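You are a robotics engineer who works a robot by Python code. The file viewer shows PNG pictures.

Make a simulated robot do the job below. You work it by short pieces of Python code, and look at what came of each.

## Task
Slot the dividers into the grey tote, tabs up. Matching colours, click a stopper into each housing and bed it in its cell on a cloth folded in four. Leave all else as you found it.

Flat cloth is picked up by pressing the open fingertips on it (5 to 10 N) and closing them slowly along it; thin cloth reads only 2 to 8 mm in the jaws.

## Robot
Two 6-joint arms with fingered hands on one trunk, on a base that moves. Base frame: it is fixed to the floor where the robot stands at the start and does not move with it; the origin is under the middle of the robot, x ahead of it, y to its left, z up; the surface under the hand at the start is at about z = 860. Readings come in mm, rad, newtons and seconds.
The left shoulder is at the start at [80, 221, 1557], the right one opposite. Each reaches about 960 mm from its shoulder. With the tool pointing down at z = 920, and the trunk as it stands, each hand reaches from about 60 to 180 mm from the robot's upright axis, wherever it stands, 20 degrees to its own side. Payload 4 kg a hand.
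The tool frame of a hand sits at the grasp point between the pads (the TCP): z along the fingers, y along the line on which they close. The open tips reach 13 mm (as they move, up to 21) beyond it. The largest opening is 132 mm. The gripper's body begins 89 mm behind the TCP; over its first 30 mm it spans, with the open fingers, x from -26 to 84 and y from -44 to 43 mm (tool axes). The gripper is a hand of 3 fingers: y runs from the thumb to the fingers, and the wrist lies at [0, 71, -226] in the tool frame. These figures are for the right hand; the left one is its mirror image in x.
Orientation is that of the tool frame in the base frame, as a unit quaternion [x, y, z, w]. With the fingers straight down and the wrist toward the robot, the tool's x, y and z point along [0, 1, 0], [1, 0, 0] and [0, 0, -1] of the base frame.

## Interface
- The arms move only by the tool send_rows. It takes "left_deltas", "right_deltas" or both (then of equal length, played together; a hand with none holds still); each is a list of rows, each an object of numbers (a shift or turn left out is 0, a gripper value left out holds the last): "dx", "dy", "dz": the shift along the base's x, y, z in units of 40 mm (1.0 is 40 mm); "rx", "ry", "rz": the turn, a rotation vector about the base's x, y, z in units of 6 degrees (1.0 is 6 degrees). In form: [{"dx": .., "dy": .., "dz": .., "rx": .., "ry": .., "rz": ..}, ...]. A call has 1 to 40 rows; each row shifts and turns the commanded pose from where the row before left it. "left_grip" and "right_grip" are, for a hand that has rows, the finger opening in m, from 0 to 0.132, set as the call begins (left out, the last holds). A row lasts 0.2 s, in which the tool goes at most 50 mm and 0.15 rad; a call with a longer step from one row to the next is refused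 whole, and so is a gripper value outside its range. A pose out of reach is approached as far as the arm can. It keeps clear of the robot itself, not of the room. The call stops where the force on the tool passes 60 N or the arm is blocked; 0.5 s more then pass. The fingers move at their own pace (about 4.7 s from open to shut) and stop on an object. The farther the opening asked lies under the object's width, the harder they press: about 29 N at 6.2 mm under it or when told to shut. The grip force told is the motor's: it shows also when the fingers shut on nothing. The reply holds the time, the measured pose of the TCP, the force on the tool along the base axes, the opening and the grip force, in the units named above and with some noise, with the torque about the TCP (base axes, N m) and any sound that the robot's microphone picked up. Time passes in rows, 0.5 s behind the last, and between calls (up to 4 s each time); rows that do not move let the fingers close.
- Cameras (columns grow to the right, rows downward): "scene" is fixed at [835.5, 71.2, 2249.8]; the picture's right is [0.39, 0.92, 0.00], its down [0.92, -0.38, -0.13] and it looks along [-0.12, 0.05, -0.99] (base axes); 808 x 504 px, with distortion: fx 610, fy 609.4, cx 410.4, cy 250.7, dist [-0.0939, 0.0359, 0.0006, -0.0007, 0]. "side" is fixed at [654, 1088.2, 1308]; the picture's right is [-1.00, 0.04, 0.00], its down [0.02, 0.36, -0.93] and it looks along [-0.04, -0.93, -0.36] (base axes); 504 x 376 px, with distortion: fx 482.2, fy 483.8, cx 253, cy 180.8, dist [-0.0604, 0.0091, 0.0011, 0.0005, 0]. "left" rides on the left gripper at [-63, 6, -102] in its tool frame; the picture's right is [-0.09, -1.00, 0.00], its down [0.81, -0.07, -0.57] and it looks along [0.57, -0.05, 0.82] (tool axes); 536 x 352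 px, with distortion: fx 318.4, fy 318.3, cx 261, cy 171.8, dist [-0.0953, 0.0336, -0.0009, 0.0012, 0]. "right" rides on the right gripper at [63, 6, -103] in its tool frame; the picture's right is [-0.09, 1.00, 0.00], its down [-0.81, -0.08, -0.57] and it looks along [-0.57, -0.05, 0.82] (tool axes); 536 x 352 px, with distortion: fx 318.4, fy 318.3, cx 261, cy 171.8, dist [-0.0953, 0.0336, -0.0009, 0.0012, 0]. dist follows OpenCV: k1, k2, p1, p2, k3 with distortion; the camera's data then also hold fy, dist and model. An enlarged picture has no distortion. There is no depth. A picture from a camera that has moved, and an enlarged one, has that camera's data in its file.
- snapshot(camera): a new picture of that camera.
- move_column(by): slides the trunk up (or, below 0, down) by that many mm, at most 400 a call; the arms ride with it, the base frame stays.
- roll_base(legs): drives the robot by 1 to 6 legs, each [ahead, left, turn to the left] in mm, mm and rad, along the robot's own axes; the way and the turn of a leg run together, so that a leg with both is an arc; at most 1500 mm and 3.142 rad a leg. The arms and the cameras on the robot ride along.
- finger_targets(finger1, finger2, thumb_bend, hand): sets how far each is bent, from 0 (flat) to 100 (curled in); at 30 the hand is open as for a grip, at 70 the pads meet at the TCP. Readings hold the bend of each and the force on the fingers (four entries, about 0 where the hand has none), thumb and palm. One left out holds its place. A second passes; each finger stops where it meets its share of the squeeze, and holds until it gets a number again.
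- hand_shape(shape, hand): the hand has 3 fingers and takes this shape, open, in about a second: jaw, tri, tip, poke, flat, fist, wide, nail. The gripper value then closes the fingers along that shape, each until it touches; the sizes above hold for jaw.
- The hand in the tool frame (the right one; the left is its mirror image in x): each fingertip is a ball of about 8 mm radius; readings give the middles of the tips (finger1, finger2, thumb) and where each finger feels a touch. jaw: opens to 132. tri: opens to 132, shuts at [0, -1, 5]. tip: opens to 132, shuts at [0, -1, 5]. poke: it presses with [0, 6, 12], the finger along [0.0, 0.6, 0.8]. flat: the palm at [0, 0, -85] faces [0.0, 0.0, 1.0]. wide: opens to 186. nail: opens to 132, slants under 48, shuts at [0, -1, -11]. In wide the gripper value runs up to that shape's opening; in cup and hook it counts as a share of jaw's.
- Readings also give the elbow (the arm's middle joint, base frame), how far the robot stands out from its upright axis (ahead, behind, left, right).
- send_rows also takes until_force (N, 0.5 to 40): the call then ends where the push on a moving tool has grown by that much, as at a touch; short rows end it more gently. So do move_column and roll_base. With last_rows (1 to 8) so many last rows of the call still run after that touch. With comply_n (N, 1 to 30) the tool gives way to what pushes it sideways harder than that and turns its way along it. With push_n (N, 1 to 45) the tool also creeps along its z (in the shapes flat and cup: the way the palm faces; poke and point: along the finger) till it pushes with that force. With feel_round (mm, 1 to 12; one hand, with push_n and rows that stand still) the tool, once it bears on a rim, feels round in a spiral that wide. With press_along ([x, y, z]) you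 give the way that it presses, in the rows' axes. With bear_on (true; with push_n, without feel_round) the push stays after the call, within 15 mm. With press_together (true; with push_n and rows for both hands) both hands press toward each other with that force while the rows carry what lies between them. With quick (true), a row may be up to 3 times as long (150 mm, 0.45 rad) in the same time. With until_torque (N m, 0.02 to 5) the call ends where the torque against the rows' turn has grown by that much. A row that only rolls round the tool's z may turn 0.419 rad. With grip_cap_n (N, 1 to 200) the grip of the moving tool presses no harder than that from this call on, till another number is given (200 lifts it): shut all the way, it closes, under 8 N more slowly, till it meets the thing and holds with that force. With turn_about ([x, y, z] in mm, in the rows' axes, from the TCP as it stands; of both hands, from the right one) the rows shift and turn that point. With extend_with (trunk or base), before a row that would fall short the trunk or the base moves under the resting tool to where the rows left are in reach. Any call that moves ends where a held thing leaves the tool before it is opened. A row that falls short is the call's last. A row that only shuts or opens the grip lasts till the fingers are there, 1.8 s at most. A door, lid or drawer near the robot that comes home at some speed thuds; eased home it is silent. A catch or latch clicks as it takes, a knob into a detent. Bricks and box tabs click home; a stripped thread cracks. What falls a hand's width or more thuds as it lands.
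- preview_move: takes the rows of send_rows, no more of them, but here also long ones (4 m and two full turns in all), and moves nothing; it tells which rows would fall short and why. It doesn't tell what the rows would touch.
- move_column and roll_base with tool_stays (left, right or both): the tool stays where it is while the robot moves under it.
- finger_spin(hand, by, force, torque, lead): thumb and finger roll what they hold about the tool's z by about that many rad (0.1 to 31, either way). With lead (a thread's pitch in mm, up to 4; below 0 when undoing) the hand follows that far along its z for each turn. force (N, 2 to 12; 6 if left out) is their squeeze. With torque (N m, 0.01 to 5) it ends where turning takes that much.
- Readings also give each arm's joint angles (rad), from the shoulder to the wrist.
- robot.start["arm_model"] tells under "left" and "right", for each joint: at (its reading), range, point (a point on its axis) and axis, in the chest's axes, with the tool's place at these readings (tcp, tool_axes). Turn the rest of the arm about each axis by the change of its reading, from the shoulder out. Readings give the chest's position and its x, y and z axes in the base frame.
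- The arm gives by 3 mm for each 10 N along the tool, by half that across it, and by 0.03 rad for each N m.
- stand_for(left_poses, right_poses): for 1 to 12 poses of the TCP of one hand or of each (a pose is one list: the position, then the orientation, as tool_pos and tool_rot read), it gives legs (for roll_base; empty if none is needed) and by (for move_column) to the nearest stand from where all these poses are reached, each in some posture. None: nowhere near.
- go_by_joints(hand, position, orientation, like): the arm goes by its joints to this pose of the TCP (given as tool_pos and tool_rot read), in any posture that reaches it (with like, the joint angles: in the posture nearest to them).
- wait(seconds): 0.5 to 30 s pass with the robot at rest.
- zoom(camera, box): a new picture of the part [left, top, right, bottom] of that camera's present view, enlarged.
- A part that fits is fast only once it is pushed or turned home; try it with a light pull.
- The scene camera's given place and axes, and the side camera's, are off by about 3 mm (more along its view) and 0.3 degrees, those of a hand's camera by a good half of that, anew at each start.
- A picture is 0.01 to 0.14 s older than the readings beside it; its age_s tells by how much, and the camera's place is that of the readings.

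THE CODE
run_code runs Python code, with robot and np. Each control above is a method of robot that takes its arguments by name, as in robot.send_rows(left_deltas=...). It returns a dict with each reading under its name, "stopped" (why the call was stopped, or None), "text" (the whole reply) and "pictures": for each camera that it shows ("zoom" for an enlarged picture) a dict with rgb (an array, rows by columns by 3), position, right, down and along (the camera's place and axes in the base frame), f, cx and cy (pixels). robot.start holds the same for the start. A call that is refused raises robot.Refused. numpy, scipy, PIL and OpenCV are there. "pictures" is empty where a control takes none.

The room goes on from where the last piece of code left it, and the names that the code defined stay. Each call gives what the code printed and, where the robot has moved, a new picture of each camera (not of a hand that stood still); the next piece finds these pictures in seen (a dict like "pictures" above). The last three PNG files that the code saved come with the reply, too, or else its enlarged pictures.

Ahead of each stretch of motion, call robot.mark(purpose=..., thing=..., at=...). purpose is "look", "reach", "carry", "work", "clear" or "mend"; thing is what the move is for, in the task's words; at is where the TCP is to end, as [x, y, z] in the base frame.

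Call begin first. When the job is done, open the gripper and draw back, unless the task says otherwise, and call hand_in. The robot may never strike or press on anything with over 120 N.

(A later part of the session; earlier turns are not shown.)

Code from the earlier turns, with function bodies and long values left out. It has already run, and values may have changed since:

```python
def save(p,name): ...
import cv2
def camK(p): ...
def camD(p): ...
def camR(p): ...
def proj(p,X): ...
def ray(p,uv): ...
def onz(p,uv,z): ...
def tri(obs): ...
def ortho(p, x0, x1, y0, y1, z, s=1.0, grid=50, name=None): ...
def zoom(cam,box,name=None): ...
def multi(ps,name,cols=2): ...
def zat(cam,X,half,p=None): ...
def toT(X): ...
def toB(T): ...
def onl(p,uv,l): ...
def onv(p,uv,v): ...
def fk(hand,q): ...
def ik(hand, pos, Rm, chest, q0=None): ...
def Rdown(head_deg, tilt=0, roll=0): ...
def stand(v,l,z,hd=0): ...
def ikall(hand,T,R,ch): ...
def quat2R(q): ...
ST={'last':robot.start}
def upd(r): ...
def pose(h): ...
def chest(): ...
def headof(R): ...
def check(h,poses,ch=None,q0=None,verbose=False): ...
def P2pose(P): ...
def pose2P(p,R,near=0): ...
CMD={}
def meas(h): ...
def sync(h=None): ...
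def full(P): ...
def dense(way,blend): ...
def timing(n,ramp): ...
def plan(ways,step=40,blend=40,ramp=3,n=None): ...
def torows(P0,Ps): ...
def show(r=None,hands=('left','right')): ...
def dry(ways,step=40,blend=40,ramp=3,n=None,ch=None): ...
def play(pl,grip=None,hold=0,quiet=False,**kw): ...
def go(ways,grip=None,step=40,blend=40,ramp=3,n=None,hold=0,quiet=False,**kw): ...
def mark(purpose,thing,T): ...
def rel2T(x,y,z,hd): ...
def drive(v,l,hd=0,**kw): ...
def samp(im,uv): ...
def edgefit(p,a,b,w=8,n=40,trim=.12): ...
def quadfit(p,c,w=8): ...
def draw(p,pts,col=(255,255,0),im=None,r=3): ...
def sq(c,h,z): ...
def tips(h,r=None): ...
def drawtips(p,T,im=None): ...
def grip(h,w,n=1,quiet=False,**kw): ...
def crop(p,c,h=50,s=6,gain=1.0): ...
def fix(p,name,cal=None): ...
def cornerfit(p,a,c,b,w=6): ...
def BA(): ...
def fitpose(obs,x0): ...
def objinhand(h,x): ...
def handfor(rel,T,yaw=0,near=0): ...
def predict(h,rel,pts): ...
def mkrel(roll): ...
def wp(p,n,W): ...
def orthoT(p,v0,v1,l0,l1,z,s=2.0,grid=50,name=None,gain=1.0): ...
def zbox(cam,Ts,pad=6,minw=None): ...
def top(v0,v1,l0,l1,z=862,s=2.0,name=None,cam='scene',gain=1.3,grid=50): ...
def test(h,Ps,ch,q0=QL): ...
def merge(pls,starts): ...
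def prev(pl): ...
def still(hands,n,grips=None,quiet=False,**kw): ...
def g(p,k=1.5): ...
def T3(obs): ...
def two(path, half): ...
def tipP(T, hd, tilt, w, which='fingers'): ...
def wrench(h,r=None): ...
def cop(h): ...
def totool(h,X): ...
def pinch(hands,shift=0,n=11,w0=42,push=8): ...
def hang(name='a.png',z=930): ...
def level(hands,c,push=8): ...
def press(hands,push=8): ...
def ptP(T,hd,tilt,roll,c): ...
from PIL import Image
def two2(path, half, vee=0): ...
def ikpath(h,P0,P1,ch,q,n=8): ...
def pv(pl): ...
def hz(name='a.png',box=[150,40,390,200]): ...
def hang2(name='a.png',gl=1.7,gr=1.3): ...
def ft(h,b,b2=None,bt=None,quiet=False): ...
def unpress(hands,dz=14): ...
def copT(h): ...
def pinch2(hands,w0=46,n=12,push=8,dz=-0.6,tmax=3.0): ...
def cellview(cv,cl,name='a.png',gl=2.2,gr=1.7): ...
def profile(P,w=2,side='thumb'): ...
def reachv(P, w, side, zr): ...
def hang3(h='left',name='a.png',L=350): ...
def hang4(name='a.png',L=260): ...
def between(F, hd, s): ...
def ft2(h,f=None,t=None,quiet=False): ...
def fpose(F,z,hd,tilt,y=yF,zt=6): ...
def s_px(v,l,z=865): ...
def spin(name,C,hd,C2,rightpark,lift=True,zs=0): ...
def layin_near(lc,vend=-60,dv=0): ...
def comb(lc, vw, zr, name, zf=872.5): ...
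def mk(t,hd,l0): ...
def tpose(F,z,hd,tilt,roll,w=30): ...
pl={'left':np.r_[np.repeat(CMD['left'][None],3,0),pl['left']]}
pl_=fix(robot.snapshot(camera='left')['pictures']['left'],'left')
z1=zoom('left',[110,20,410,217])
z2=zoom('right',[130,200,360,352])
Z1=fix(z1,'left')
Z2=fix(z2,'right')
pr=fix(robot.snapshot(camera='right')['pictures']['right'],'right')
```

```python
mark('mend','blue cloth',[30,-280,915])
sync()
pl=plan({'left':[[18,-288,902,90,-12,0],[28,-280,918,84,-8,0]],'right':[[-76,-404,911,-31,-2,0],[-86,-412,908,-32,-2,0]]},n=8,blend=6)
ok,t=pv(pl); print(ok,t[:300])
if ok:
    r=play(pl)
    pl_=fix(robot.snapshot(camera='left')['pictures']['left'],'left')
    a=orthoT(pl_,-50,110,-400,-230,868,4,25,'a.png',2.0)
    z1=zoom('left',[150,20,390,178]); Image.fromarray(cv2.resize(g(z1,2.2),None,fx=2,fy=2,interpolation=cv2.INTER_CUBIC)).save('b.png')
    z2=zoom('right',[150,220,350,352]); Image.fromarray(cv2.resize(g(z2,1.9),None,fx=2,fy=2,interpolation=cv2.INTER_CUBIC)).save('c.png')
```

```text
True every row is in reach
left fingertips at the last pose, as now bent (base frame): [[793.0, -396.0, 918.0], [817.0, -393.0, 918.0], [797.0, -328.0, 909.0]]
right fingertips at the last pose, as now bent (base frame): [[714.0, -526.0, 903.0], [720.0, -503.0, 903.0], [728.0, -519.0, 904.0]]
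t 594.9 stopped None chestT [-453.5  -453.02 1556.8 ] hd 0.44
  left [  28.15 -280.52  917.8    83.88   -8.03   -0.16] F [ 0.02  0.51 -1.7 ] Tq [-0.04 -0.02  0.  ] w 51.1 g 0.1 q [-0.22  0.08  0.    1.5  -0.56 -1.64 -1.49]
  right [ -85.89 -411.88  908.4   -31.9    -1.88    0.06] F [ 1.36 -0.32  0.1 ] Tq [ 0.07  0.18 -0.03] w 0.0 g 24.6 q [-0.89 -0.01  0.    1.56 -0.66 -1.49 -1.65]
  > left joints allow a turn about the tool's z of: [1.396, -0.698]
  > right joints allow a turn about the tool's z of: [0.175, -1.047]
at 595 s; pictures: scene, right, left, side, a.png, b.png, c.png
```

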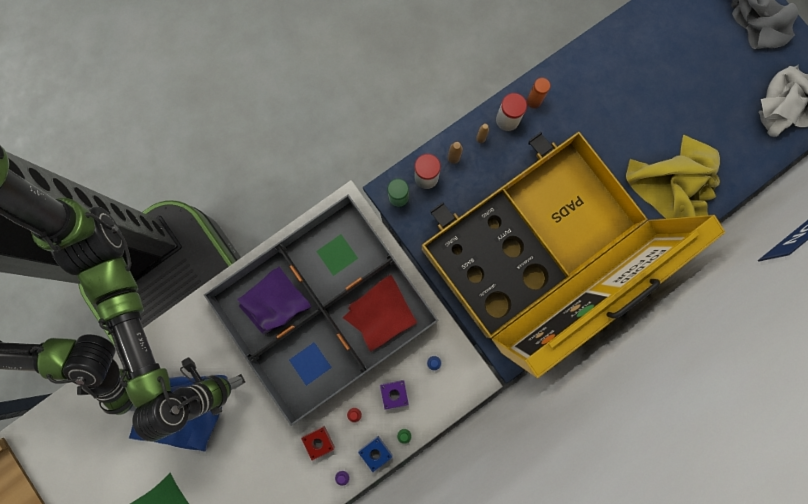

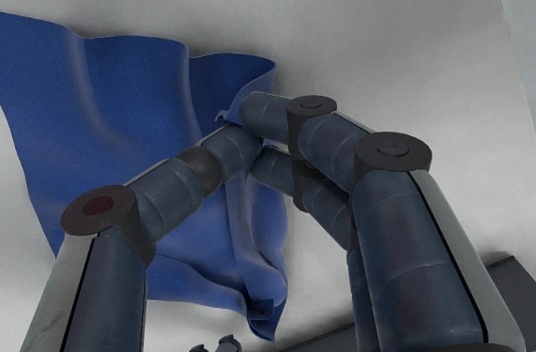

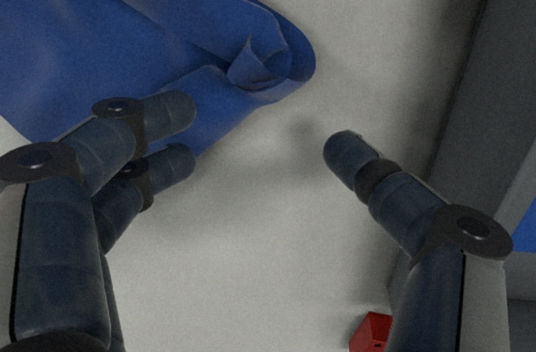

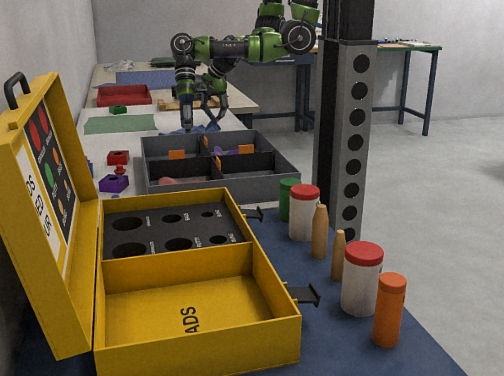

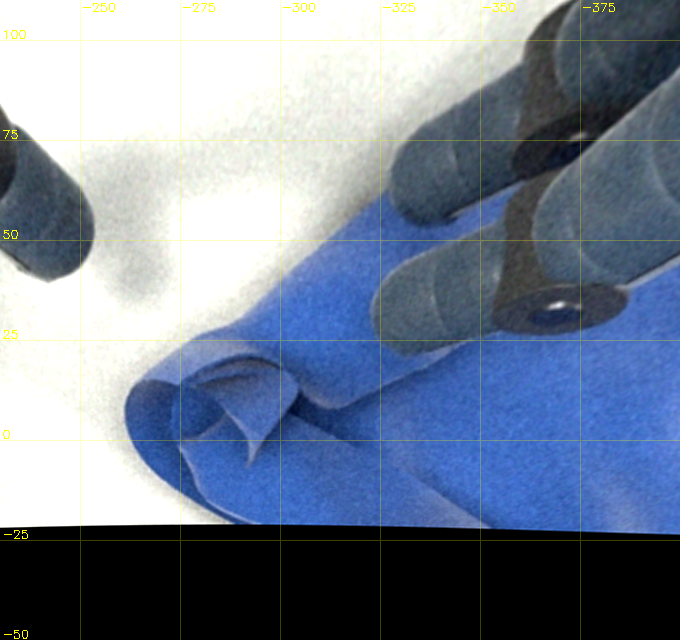

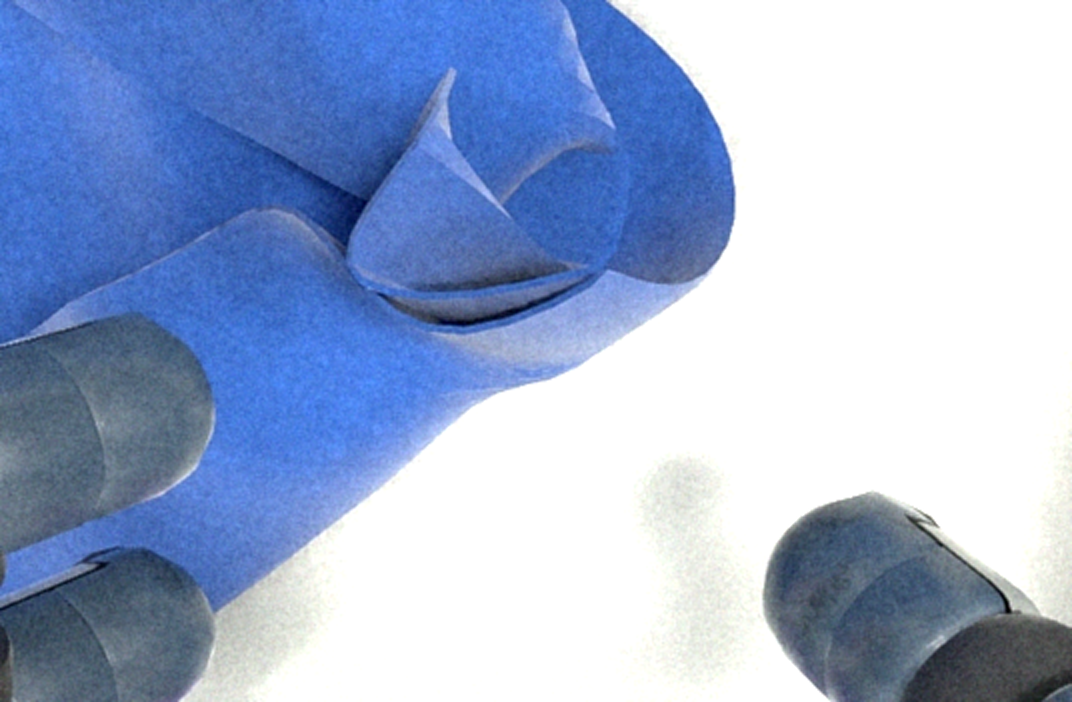

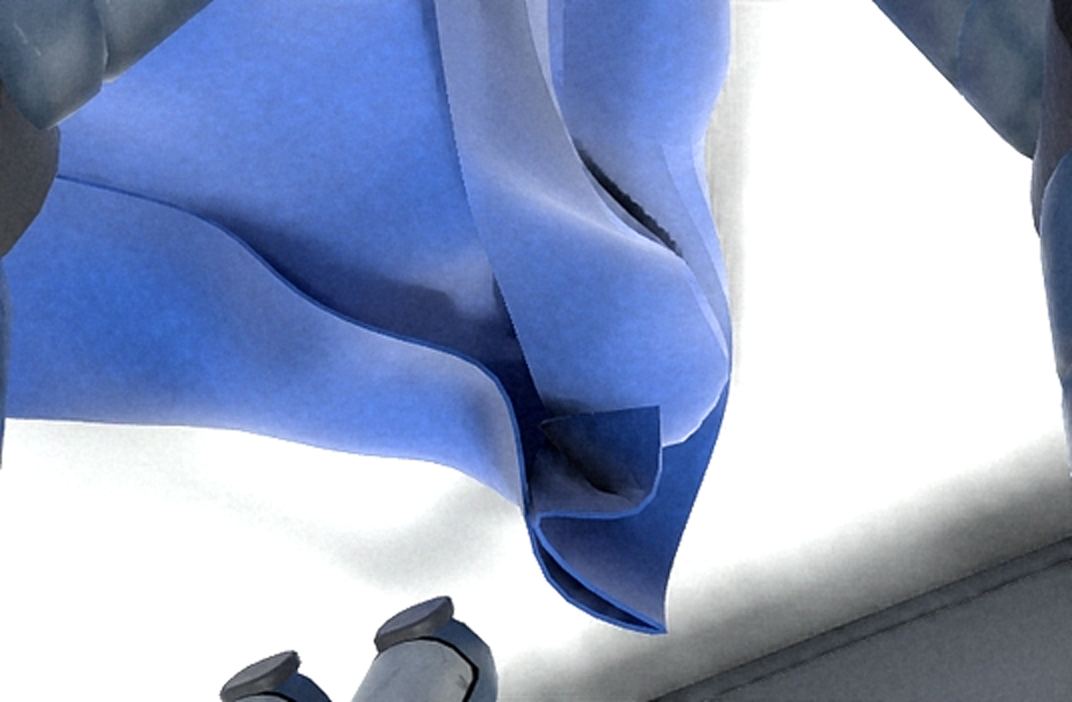

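```python
Z1=fix(z1,'left'); Z2=fix(z2,'right')
for nm,a_,b_ in [('corner',(452,70),(660,407)),('bend',(435,125),(655,490)),('bend2',(352,268),(538,520)),('lowedge',(505,205),(542,422)),('zfold',(603,268),(665,630)),('flap bulge',(612,135),(727,365)),('flap bulge2',(575,145),(670,445))]:
    X,e=T3([(Z1,np.array(a_)/2),(Z2,np.array(b_)/2)]); print(nm,X,e)
# epipolar check: draw rays of right picture points in the left picture
im=cv2.resize(g(z1,2.2),None,fx=2,fy=2,interpolation=cv2.INTER_CUBIC)
for b_,c in [((660,407),(255,0,0)),((655,490),(255,255,0)),((538,520),(0,255,0)),((542,422),(255,0,255)),((665,630),(0,255,255)),((727,365),(255,128,0))]:
    for z in range(866,912,2):
        uv=proj(Z1,onz(Z2,np.array(b_)/2,z))[0]*2
        cv2.circle(im,(int(uv[0]),int(uv[1])),3 if z%10==0 else 1,c,-1)
        if z%10==0: cv2.putText(im,str(z),(int(uv[0])+4,int(uv[1])),0,.4,c,1)
Image.fromarray(im).save('a.png')
```

```text
corner [  -8.71 -289.71  878.17] [1.  0.6]
bend [  -6.31 -289.36  889.65] [2.6 1.7]
bend2 [   6.87 -297.73  892.38] [0.3 0.2]
lowedge [   9.88 -287.42  870.04] [16.9 12.1]
zfold [   4.06 -273.04  898.7 ] [0. 0.]
flap bulge [  -4.57 -272.73  863.04] [27.2 17.5]
flap bulge2 [  -1.58 -277.54  875.5 ] [2.6 1.7]
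at 595 s; pictures: a.png
```

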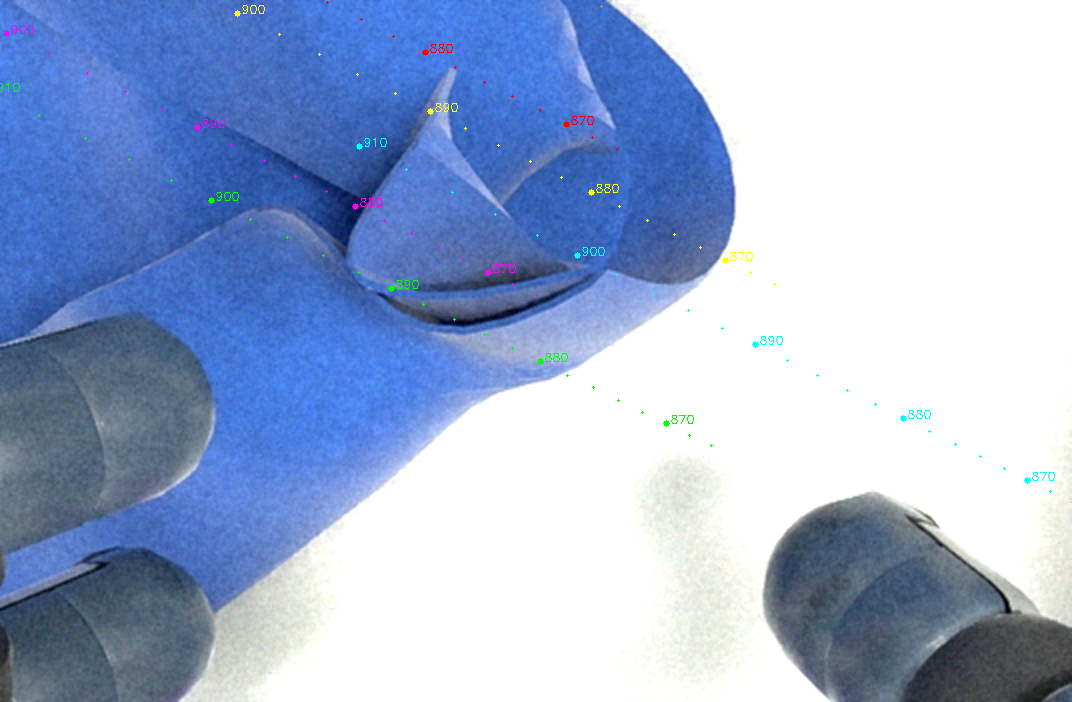

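```python
P=tpose((-6,-279),877,94,-10,0,22); print(P)
mark('reach','blue cloth',P)
sync('left')
pl=plan({'left':[P+[0,0,26,0,0,0],P]},step=12,blend=8)
ok,t=pv(pl); print(ok,t[:400],len(pl['left']))
if ok:
    r=play(pl,grip={'left':22},hold=1)
    z1=zoom('left',[150,60,390,218]); Image.fromarray(cv2.resize(g(z1,2.2),None,fx=2,fy=2,interpolation=cv2.INTER_CUBIC)).save('b.png')
    z2=zoom('right',[150,220,350,352]); Image.fromarray(cv2.resize(g(z2,1.9),None,fx=2,fy=2,interpolation=cv2.INTER_CUBIC)).save('c.png')
```

```text
[  -4.71 -297.46  892.33   94.    -10.      0.  ]
True every row is in reach
left fingertips at the last pose, as now bent (base frame): [[772.0, -421.0, 893.0], [795.0, -414.0, 893.0], [763.0, -353.0, 883.0]] 11
t 597.8 stopped None chestT [-453.82 -453.04 1556.8 ] hd 0.44
  left [  -4.48 -297.8   892.7    93.96   -9.62   -0.06] F [-0.34  0.29 -0.9 ] Tq [-0.04 -0.07  0.  ] w 21.8 g 0.0 q [-0.26  0.02  0.    1.49 -0.5  -1.69 -1.26]
  > left joints allow a turn about the tool's z of: [0.175, -0.698]
at 599 s; pictures: scene, left, side, b.png, c.png
```

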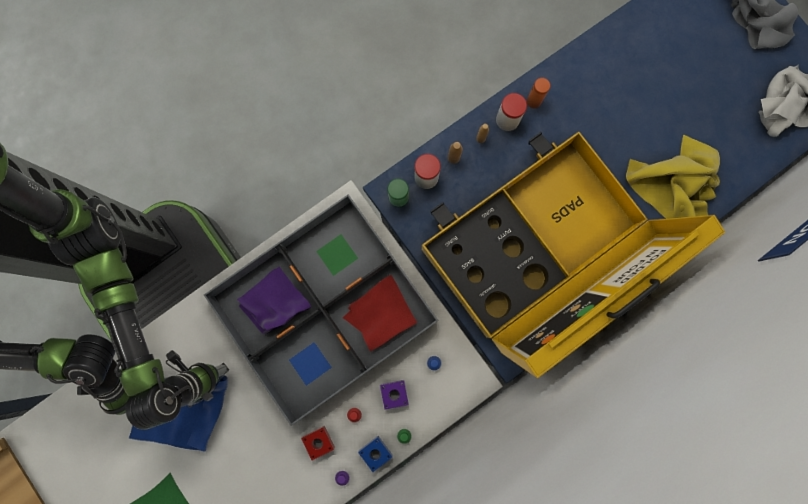

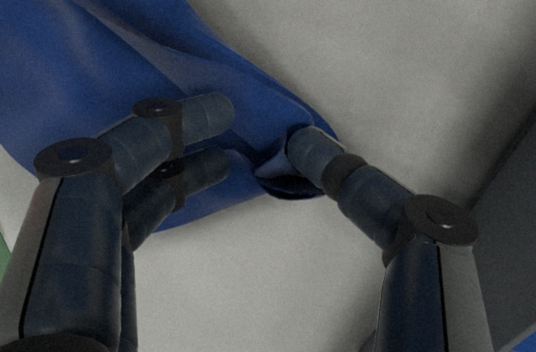

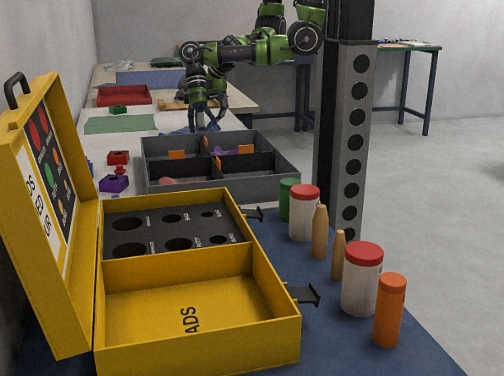

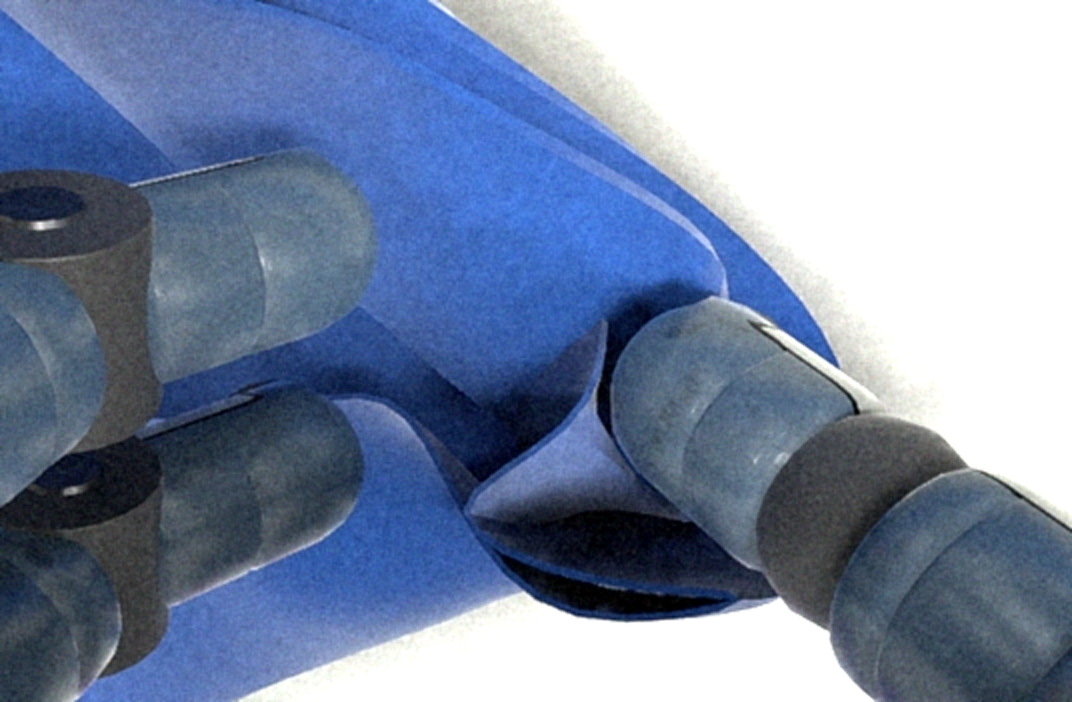

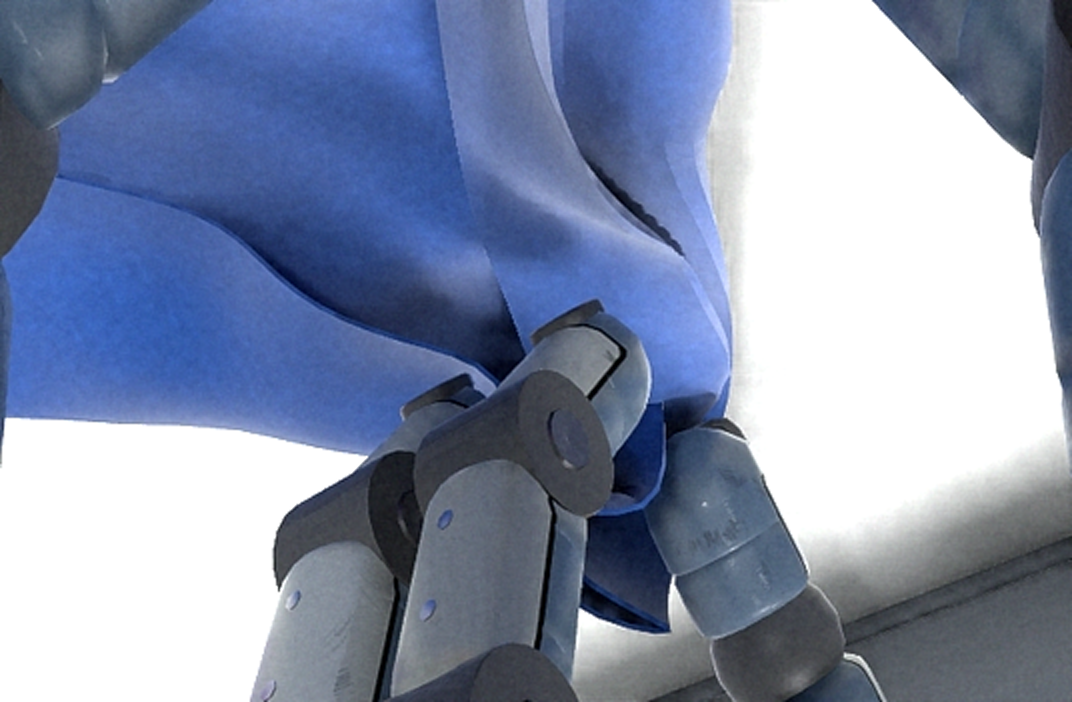

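```python
mark('work','blue cloth',[-6,-288,890])
P=CMD['left'].copy()
pl={'left':np.array([P+np.array([-1.5,9.5,-2.5,0,2,0])*k for k in (.3,.6,.85,1,1,1,1)])}
print(pv(pl)[0])
r=play(pl,grip={'left':0},grip_cap_n=25); print(r['left_fingertips'])
z1=zoom('left',[150,60,390,218]); Image.fromarray(cv2.resize(g(z1,2.2),None,fx=2,fy=2,interpolation=cv2.INTER_CUBIC)).save('b.png')
z2=zoom('right',[150,220,350,352]); Image.fromarray(cv2.resize(g(z2,1.9),None,fx=2,fy=2,interpolation=cv2.INTER_CUBIC)).save('c.png')
```

```text
True
t 601.6 stopped None chestT [-453.82 -453.04 1556.8 ] hd 0.44
  left [  -6.31 -288.12  889.8    93.94   -8.     -0.05] F [-0.46 -0.2   0.1 ] Tq [ 0.03 -0.09  0.03] w 0.0 g 25.2 q [-0.26  0.02  0.    1.49 -0.53 -1.68 -1.26]
  > left joints allow a turn about the tool's z of: [1.571, -0.698]
[[-12.1, 0.5, 4.3], [11.7, 3.7, 5.7], [-0.2, -2.0, 3.3]]
at 602 s; pictures: scene, left, side, b.png, c.png
```

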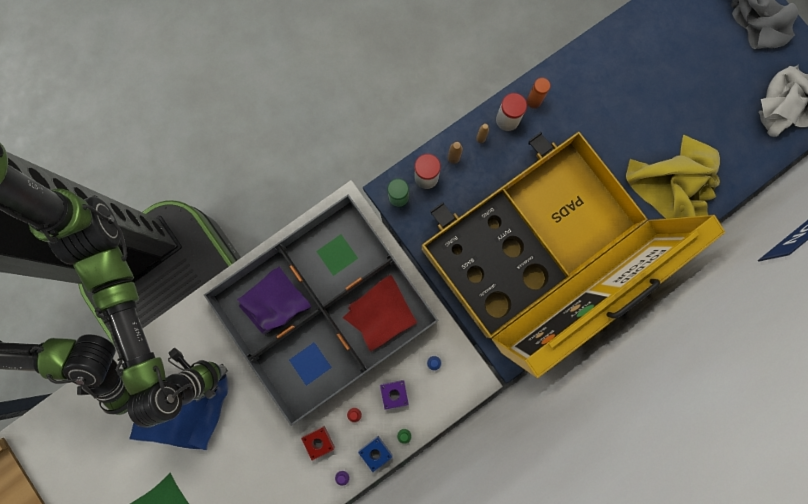

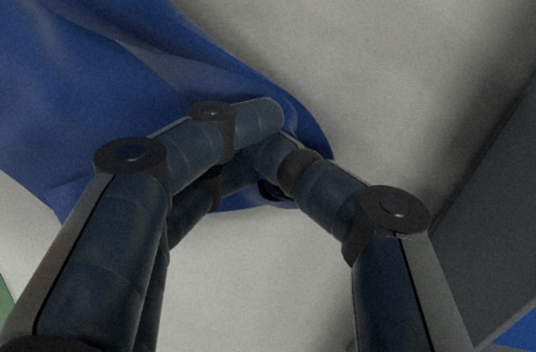

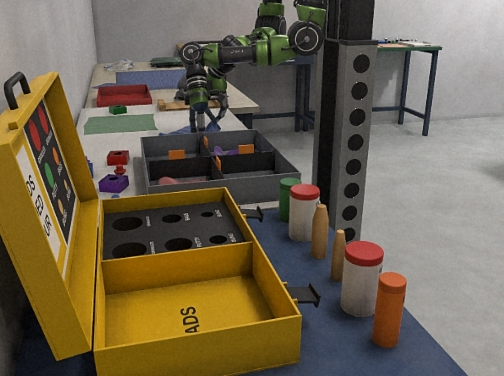

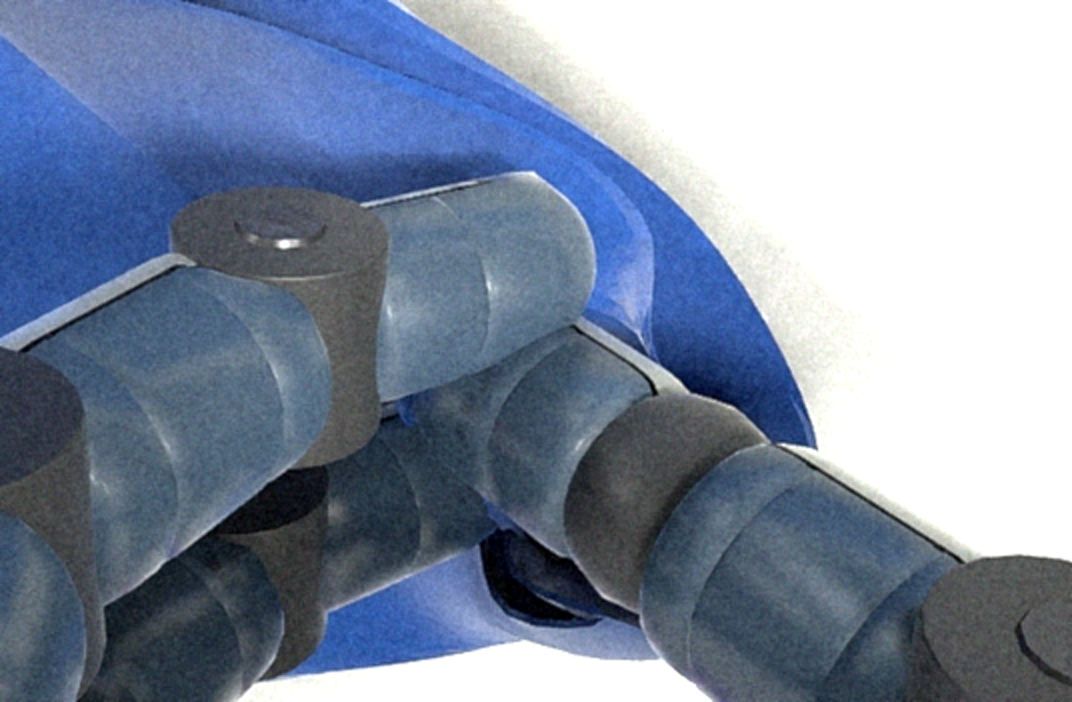

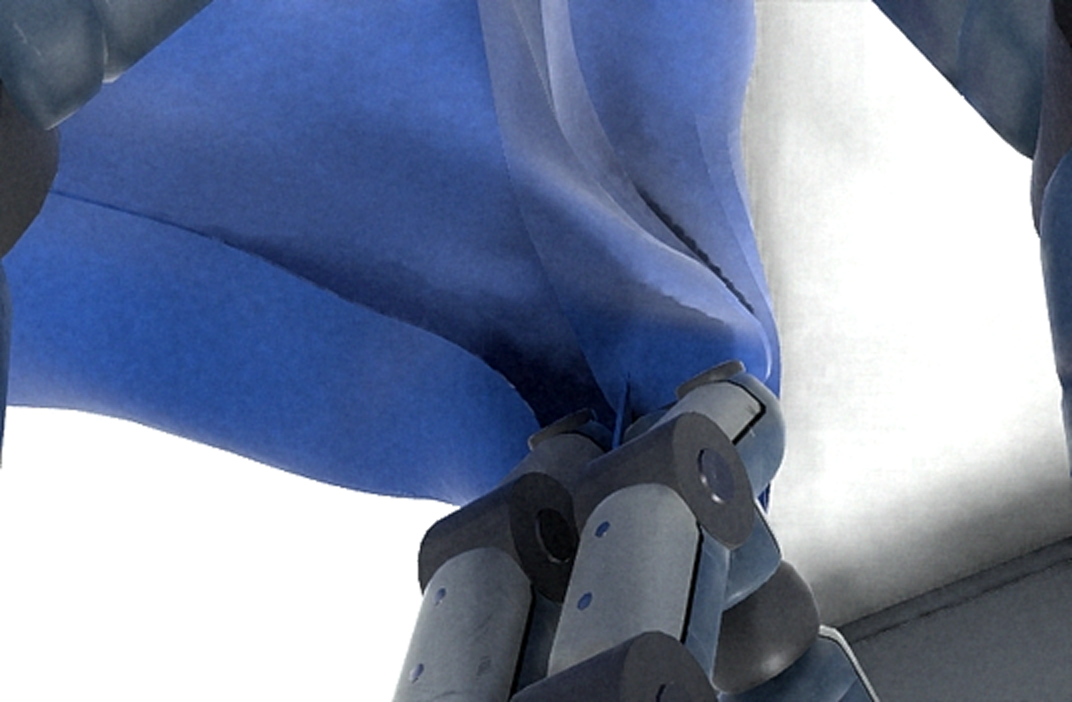

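```python
mark('work','blue cloth',[-4,-282,945])
sync()
pl=plan({'left':[[-6,-287,910,90,-8,0],[-6,-284,945,70,-6,0]],'right':[[-88,-414,918,-32,-2,0],[-96,-428,945,-30,-2,0]]},n=10,blend=8)
ok,t=pv(pl); print(ok,t[:300])
if ok:
    r=play(pl,hold=2); print(r['left_fingertips'])
    z1=zoom('left',[110,0,410,197]); Image.fromarray(cv2.resize(g(z1,2.2),None,fx=2,fy=2,interpolation=cv2.INTER_CUBIC)).save('b.png')
    z2=zoom('right',[100,150,400,347]); Image.fromarray(cv2.resize(g(z2,1.9),None,fx=2,fy=2,interpolation=cv2.INTER_CUBIC)).save('c.png')
    SD=zbox('side',[[a,-330,b] for a in (-130,70) for b in (870,980)]); Image.fromarray(cv2.resize(g(SD,1.7),None,fx=2,fy=2,interpolation=cv2.INTER_CUBIC)).save('a.png')
```

```text
True every row is in reach
left fingertips at the last pose, as now bent (base frame): [[757.0, -372.0, 941.0], [780.0, -379.0, 940.0], [769.0, -371.0, 942.0]]
right fingertips at the last pose, as now bent (base frame): [[708.0, -545.0, 940.0], [714.0, -521.0, 940.0], [722.0, -536.0, 941.0]]
t 604.1 stopped None chestT [-454.06 -453.19 1556.8 ] hd 0.44
  left [  -6.2  -283.73  945.1    69.98   -5.86    0.  ] F [-0.07  0.12 -1.1 ] Tq [-0.01 -0.03  0.  ] w 0.0 g 25.1 q [-0.27 -0.04  0.    1.71 -0.59 -1.61 -1.7 ]
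  right [ -95.67 -428.99  944.3   -30.5    -1.97   -0.03] F [ 0.48  0.3  -0.3 ] Tq [-0.03  0.05  0.  ] w 0.0 g 25.0 q [-0.88 -0.07  0.    1.73 -0.65 -1.55 -1.74]
  > left joints allow a turn about the tool's z of: [1.222, -0.698]
  > right joints allow a turn about the tool's z of: [0.175, -1.047]
[[-12.1, 0.5, 4.3], [11.7, 3.7, 5.7], [-0.2, -2.0, 3.3]]
at 604 s; pictures: scene, right, left, side, b.png, c.png, a.png
```

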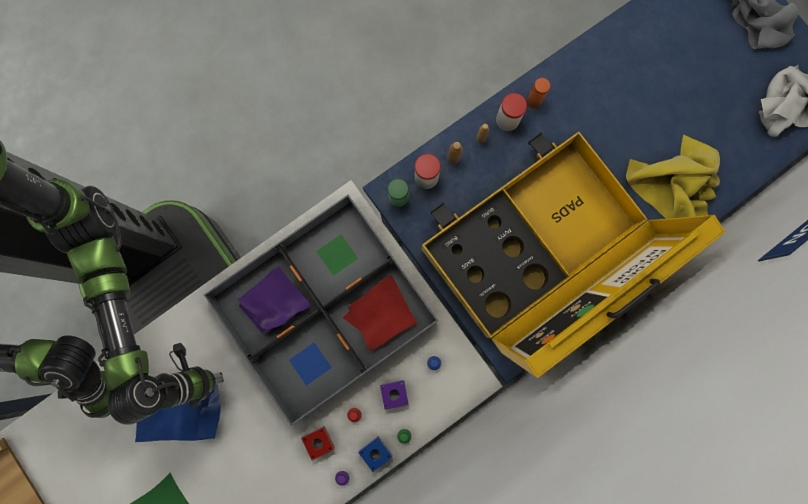

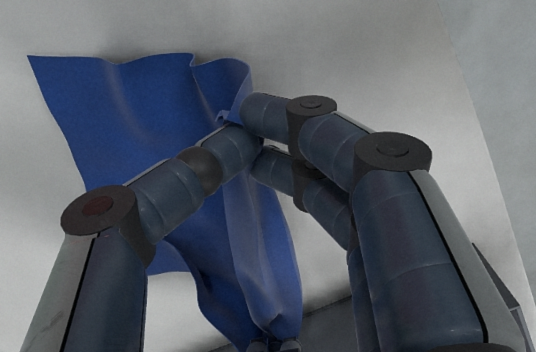

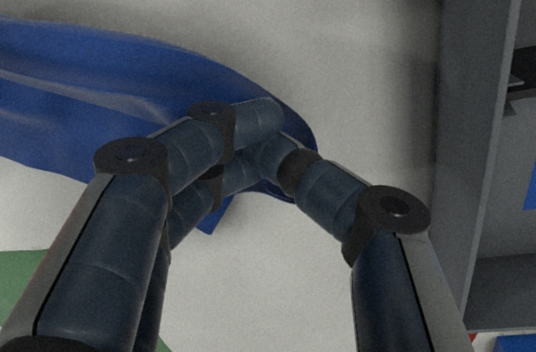

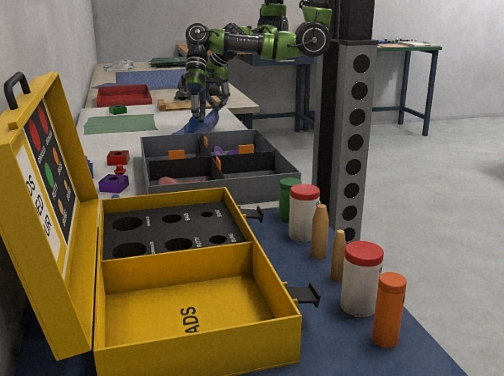

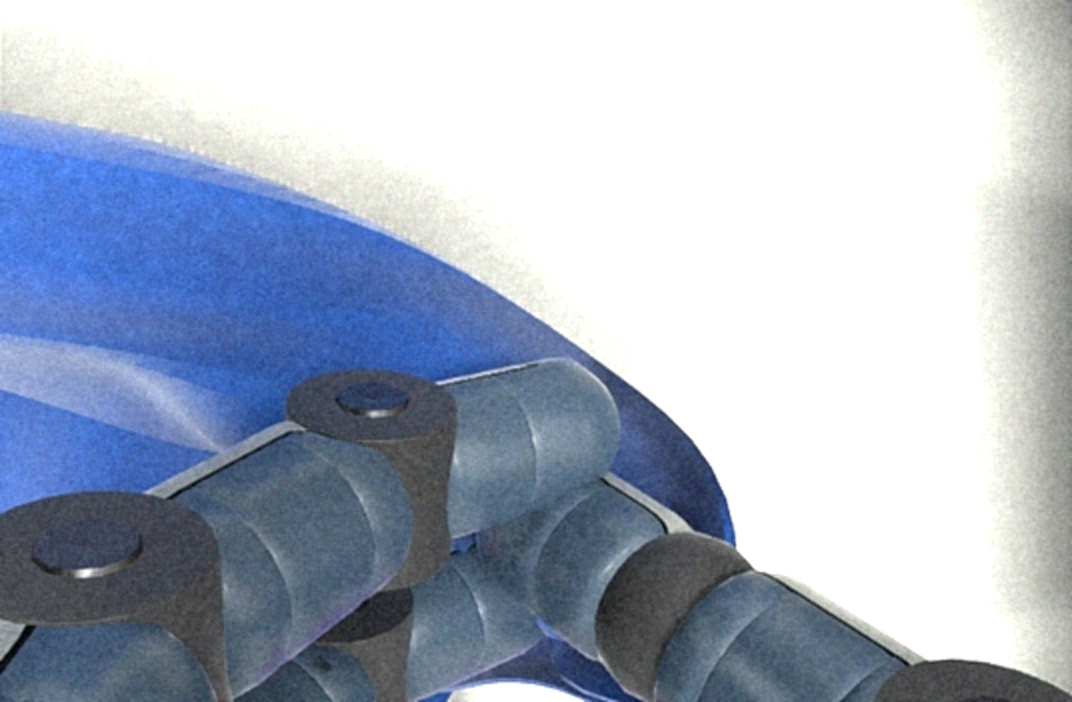

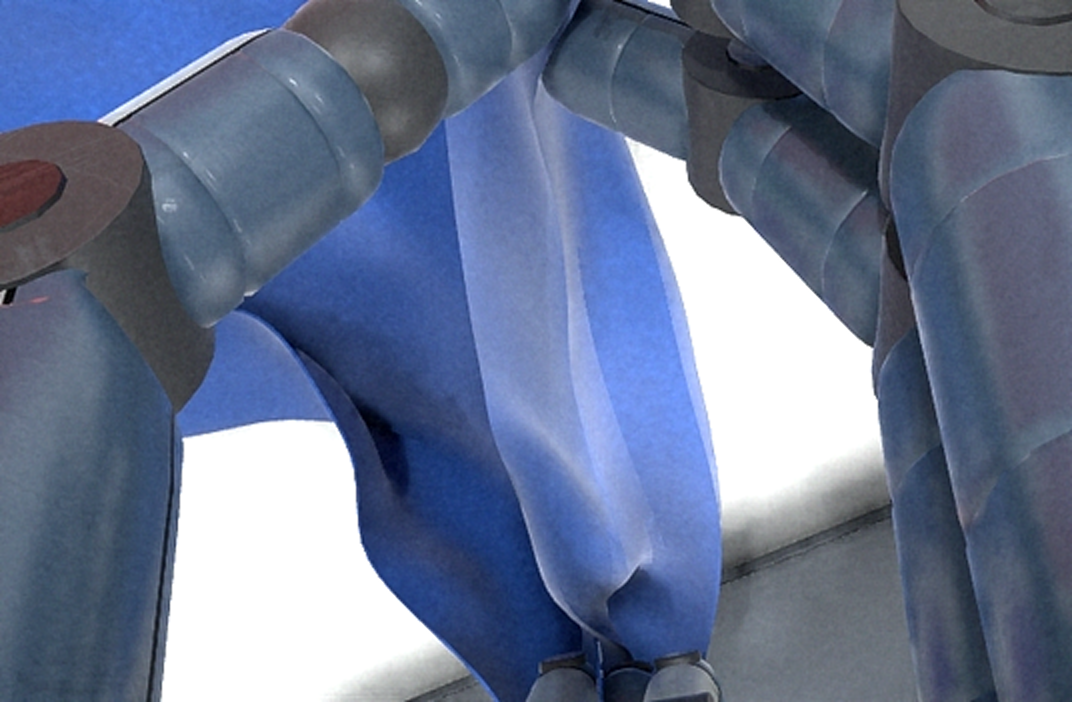

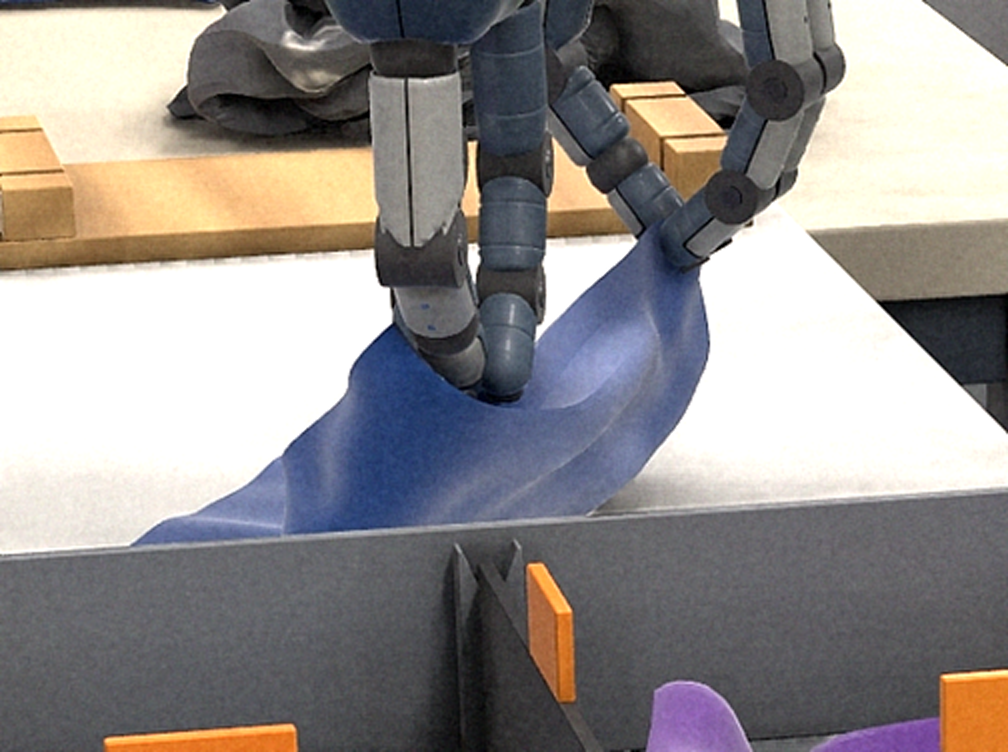

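```python
sync()
W={'left':[[-40,-305,1000,62,-6,0],[-140,-345,1075,52,-8,0],[-235,-352,1125,45,-10,0]],
   'right':[[-110,-480,1000,-22,-3,0],[-165,-540,1075,-10,-5,0],[-235,-552,1125,-5,-8,0]]}
pl=plan(W,step=26,blend=40)
sp=np.linalg.norm(pl['left'][:,:3]-pl['right'][:,:3],axis=1); print(np.round(sp))
print(prev(pl))
```

```text
[171. 172. 174. 177. 179. 181. 184. 187. 190. 194. 197. 198. 199. 200. 200.]
left rows 15 ik err 16.4 margin 0.00 [-0.82 -0.46  0.    2.57 -0.57 -2.01 -1.84]
right rows 15 ik err 16.9 margin 0.00 [-0.89 -0.45  0.    2.57 -0.48 -1.81 -2.35]
left hand would fall short: row 12, 13, 14 (row 12: joint 5 at its end (1 is at the shoulder); short by 10.0 mm and 0.017 rad; no clear posture reaches the last pose from here; it does with the base -71.0 mm ahead and -71.0 to the left; with extend_with the robot looks for a place from which the rows are in reach)
right hand would fall short: row 13, 14, 15 (row 13: joint 3 at its end (1 is at the shoulder); short by 14.0 mm and 0.017 rad; no clear posture reaches the last pose from here; it does with the base -100.0 mm ahead and 0.0 to the left; it does with the tool turned by [-0.262, -0.035, 0.035] rad about the base axes; with extend_with the robot looks for a place from which the rows are in reach)
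False
at 604 s; pictures: scene, side
```

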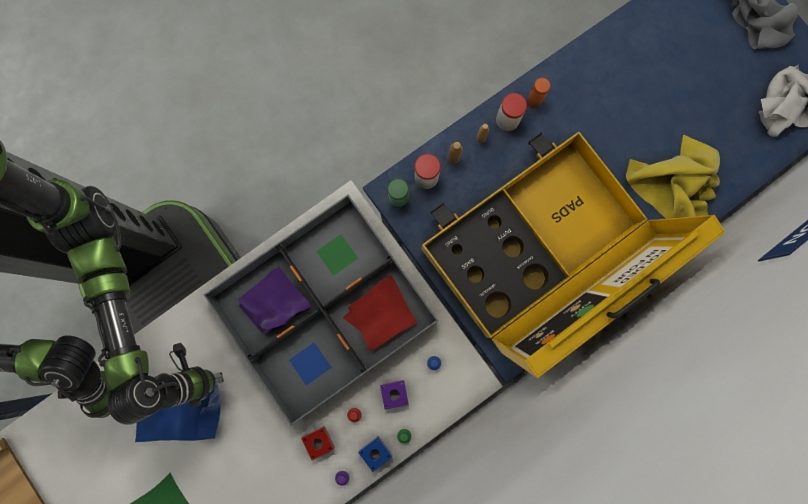

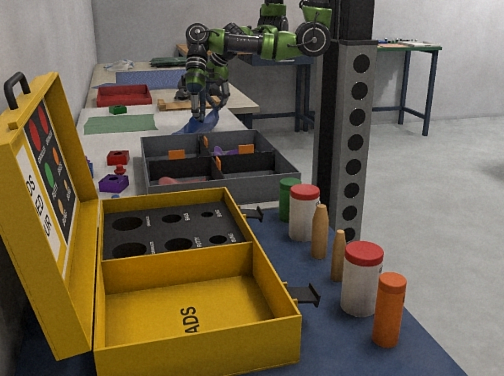

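```python
for v in (-150,-175,-200,-220):
  for t in (-20,-10,0,10):
    out=[]
    for h,l,hd in (('left',-345,45),('left',-345,20),('right',-545,-5)):
        P=np.array([v,l,1130,hd,t,0.]); Ps=[CMD[h]+(P-CMD[h])*k for k in np.linspace(.1,1,10)]
        w,m,q=check(h,[P2pose(x) for x in Ps]); out.append((round(w,1),round(m,2)))
    print(v,t,out)
```

```text
-150 -20 [(np.float64(12.1), np.float64(0.0)), (np.float64(0.0), np.float64(0.03)), (np.float64(0.0), np.float64(0.06))]
-150 -10 [(np.float64(4.9), np.float64(0.0)), (np.float64(0.0), np.float64(0.08)), (np.float64(0.0), np.float64(0.08))]
-150 0 [(np.float64(0.4), np.float64(0.0)), (np.float64(0.0), np.float64(0.05)), (np.float64(0.0), np.float64(0.03))]
-150 10 [(np.float64(0.0), np.float64(0.01)), (np.float64(0.0), np.float64(0.05)), (np.float64(0.0), np.float64(0.02))]
-175 -20 [(np.float64(11.9), np.float64(0.0)), (np.float64(0.0), np.float64(0.03)), (np.float64(0.0), np.float64(0.06))]
-175 -10 [(np.float64(7.1), np.float64(0.0)), (np.float64(0.0), np.float64(0.03)), (np.float64(0.0), np.float64(0.04))]
-175 0 [(np.float64(5.8), np.float64(0.0)), (np.float64(0.0), np.float64(0.01)), (np.float64(1.3), np.float64(0.0))]
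-175 10 [(np.float64(8.2), np.float64(0.0)), (np.float64(0.0), np.float64(0.02)), (np.float64(2.9), np.float64(0.0))]
-200 -20 [(np.float64(11.4), np.float64(0.0)), (np.float64(0.0), np.float64(0.03)), (np.float64(0.0), np.float64(0.06))]
-200 -10 [(np.float64(9.3), np.float64(0.0)), (np.float64(3.0), np.float64(0.0)), (np.float64(1.5), np.float64(0.0))]
-200 0 [(np.float64(11.7), np.float64(0.0)), (np.float64(7.5), np.float64(0.0)), (np.float64(10.4), np.float64(0.0))]
-200 10 [(np.float64(18.0), np.float64(0.0)), (np.float64(2.5), np.float64(0.0)), (np.float64(9.0), np.float64(0.0))]
-220 -20 [(np.float64(12.5), np.float64(0.0)), (np.float64(0.0), np.float64(0.0)), (np.float64(0.0), np.float64(0.02))]
-220 -10 [(np.float64(14.2), np.float64(0.0)), (np.float64(11.3), np.float64(0.0)), (np.float64(9.6), np.float64(0.0))]
-220 0 [(np.float64(17.4), np.float64(0.0)), (np.float64(13.7), np.float64(0.0)), (np.float64(16.4), np.float64(0.0))]
-220 10 [(np.float64(26.4), np.float64(0.0)), (np.float64(6.3), np.float64(0.0)), (np.float64(12.4), np.float64(0.0))]
at 604 s; pictures: none, as the robot has not moved
```

```python
W={'left':[[-30,-298,990,55,-8,0],[-100,-335,1050,30,-13,0]],
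   'right':[[-104,-470,990,-22,-6,0],[-120,-532,1050,-10,-13,0]]}
pl=plan(W,step=22,blend=40)
sp=np.linalg.norm(pl['left'][:,:3]-pl['right'][:,:3],axis=1); print(np.round(sp))
ok,t=pv(pl); print(ok,t[:200])
if ok:
    mark('work','blue cloth',pl['left'][-1])
    r=play(pl,hold=2)
    def hang5(name='a.png'):
        P=(meas('left')+meas('right'))/2; v,l=P[:2]
        SD=zbox('side',[[a,l+80,b] for a in (v-120,v+160) for b in (max(P[2]-280,850),P[2]+40)])
        SC=zbox('scene',[[a,b,950] for a in (v-90,v+150) for b in (l-160,l+160)])
        multi([g(robot.snapshot(camera='left')['pictures']['left'],1.8),g(robot.snapshot(camera='right')['pictures']['right'],1.5),g(SD,1.7),cv2.resize(g(SC,1.4),(536,334))],name)
    hang5()
```

```text
[171. 173. 175. 178. 181. 183. 184. 186. 188. 190. 193. 196. 197. 198.]
True every row is in reach
left fingertips at the last pose, as now bent (base frame): [[681.0, -436.0, 1046.0], [694.0, -456.0, 1045.0], [691.0, -443.0, 1047.0]]
right fingertips at the last pose, as now 
t 607.8 stopped None chestT [-454.86 -453.52 1556.8 ] hd 0.44
  left [ -99.36 -335.15 1050.2    29.99  -13.03    0.25] F [ 0.3  -0.48 -0.5 ] Tq [-0.01  0.01  0.02] w 0.0 g 25.0 q [-0.41 -0.22  0.    2.2  -0.37 -1.68 -2.31]
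  right [-120.15 -531.2  1050.2    -9.72  -12.99   -0.24] F [ 0.53  0.08 -0.9 ] Tq [ 0.12  0.05 -0.02] w 0.0 g 25.2 q [-0.55 -0.24  0.    2.22 -0.3  -1.61 -2.49]
  > left joints allow a turn about the tool's z of: [0.698, -0.524]
  > right joints allow a turn about the tool's z of: [0.698, -0.524]
at 609 s; pictures: scene, right, left, side, a.png
```

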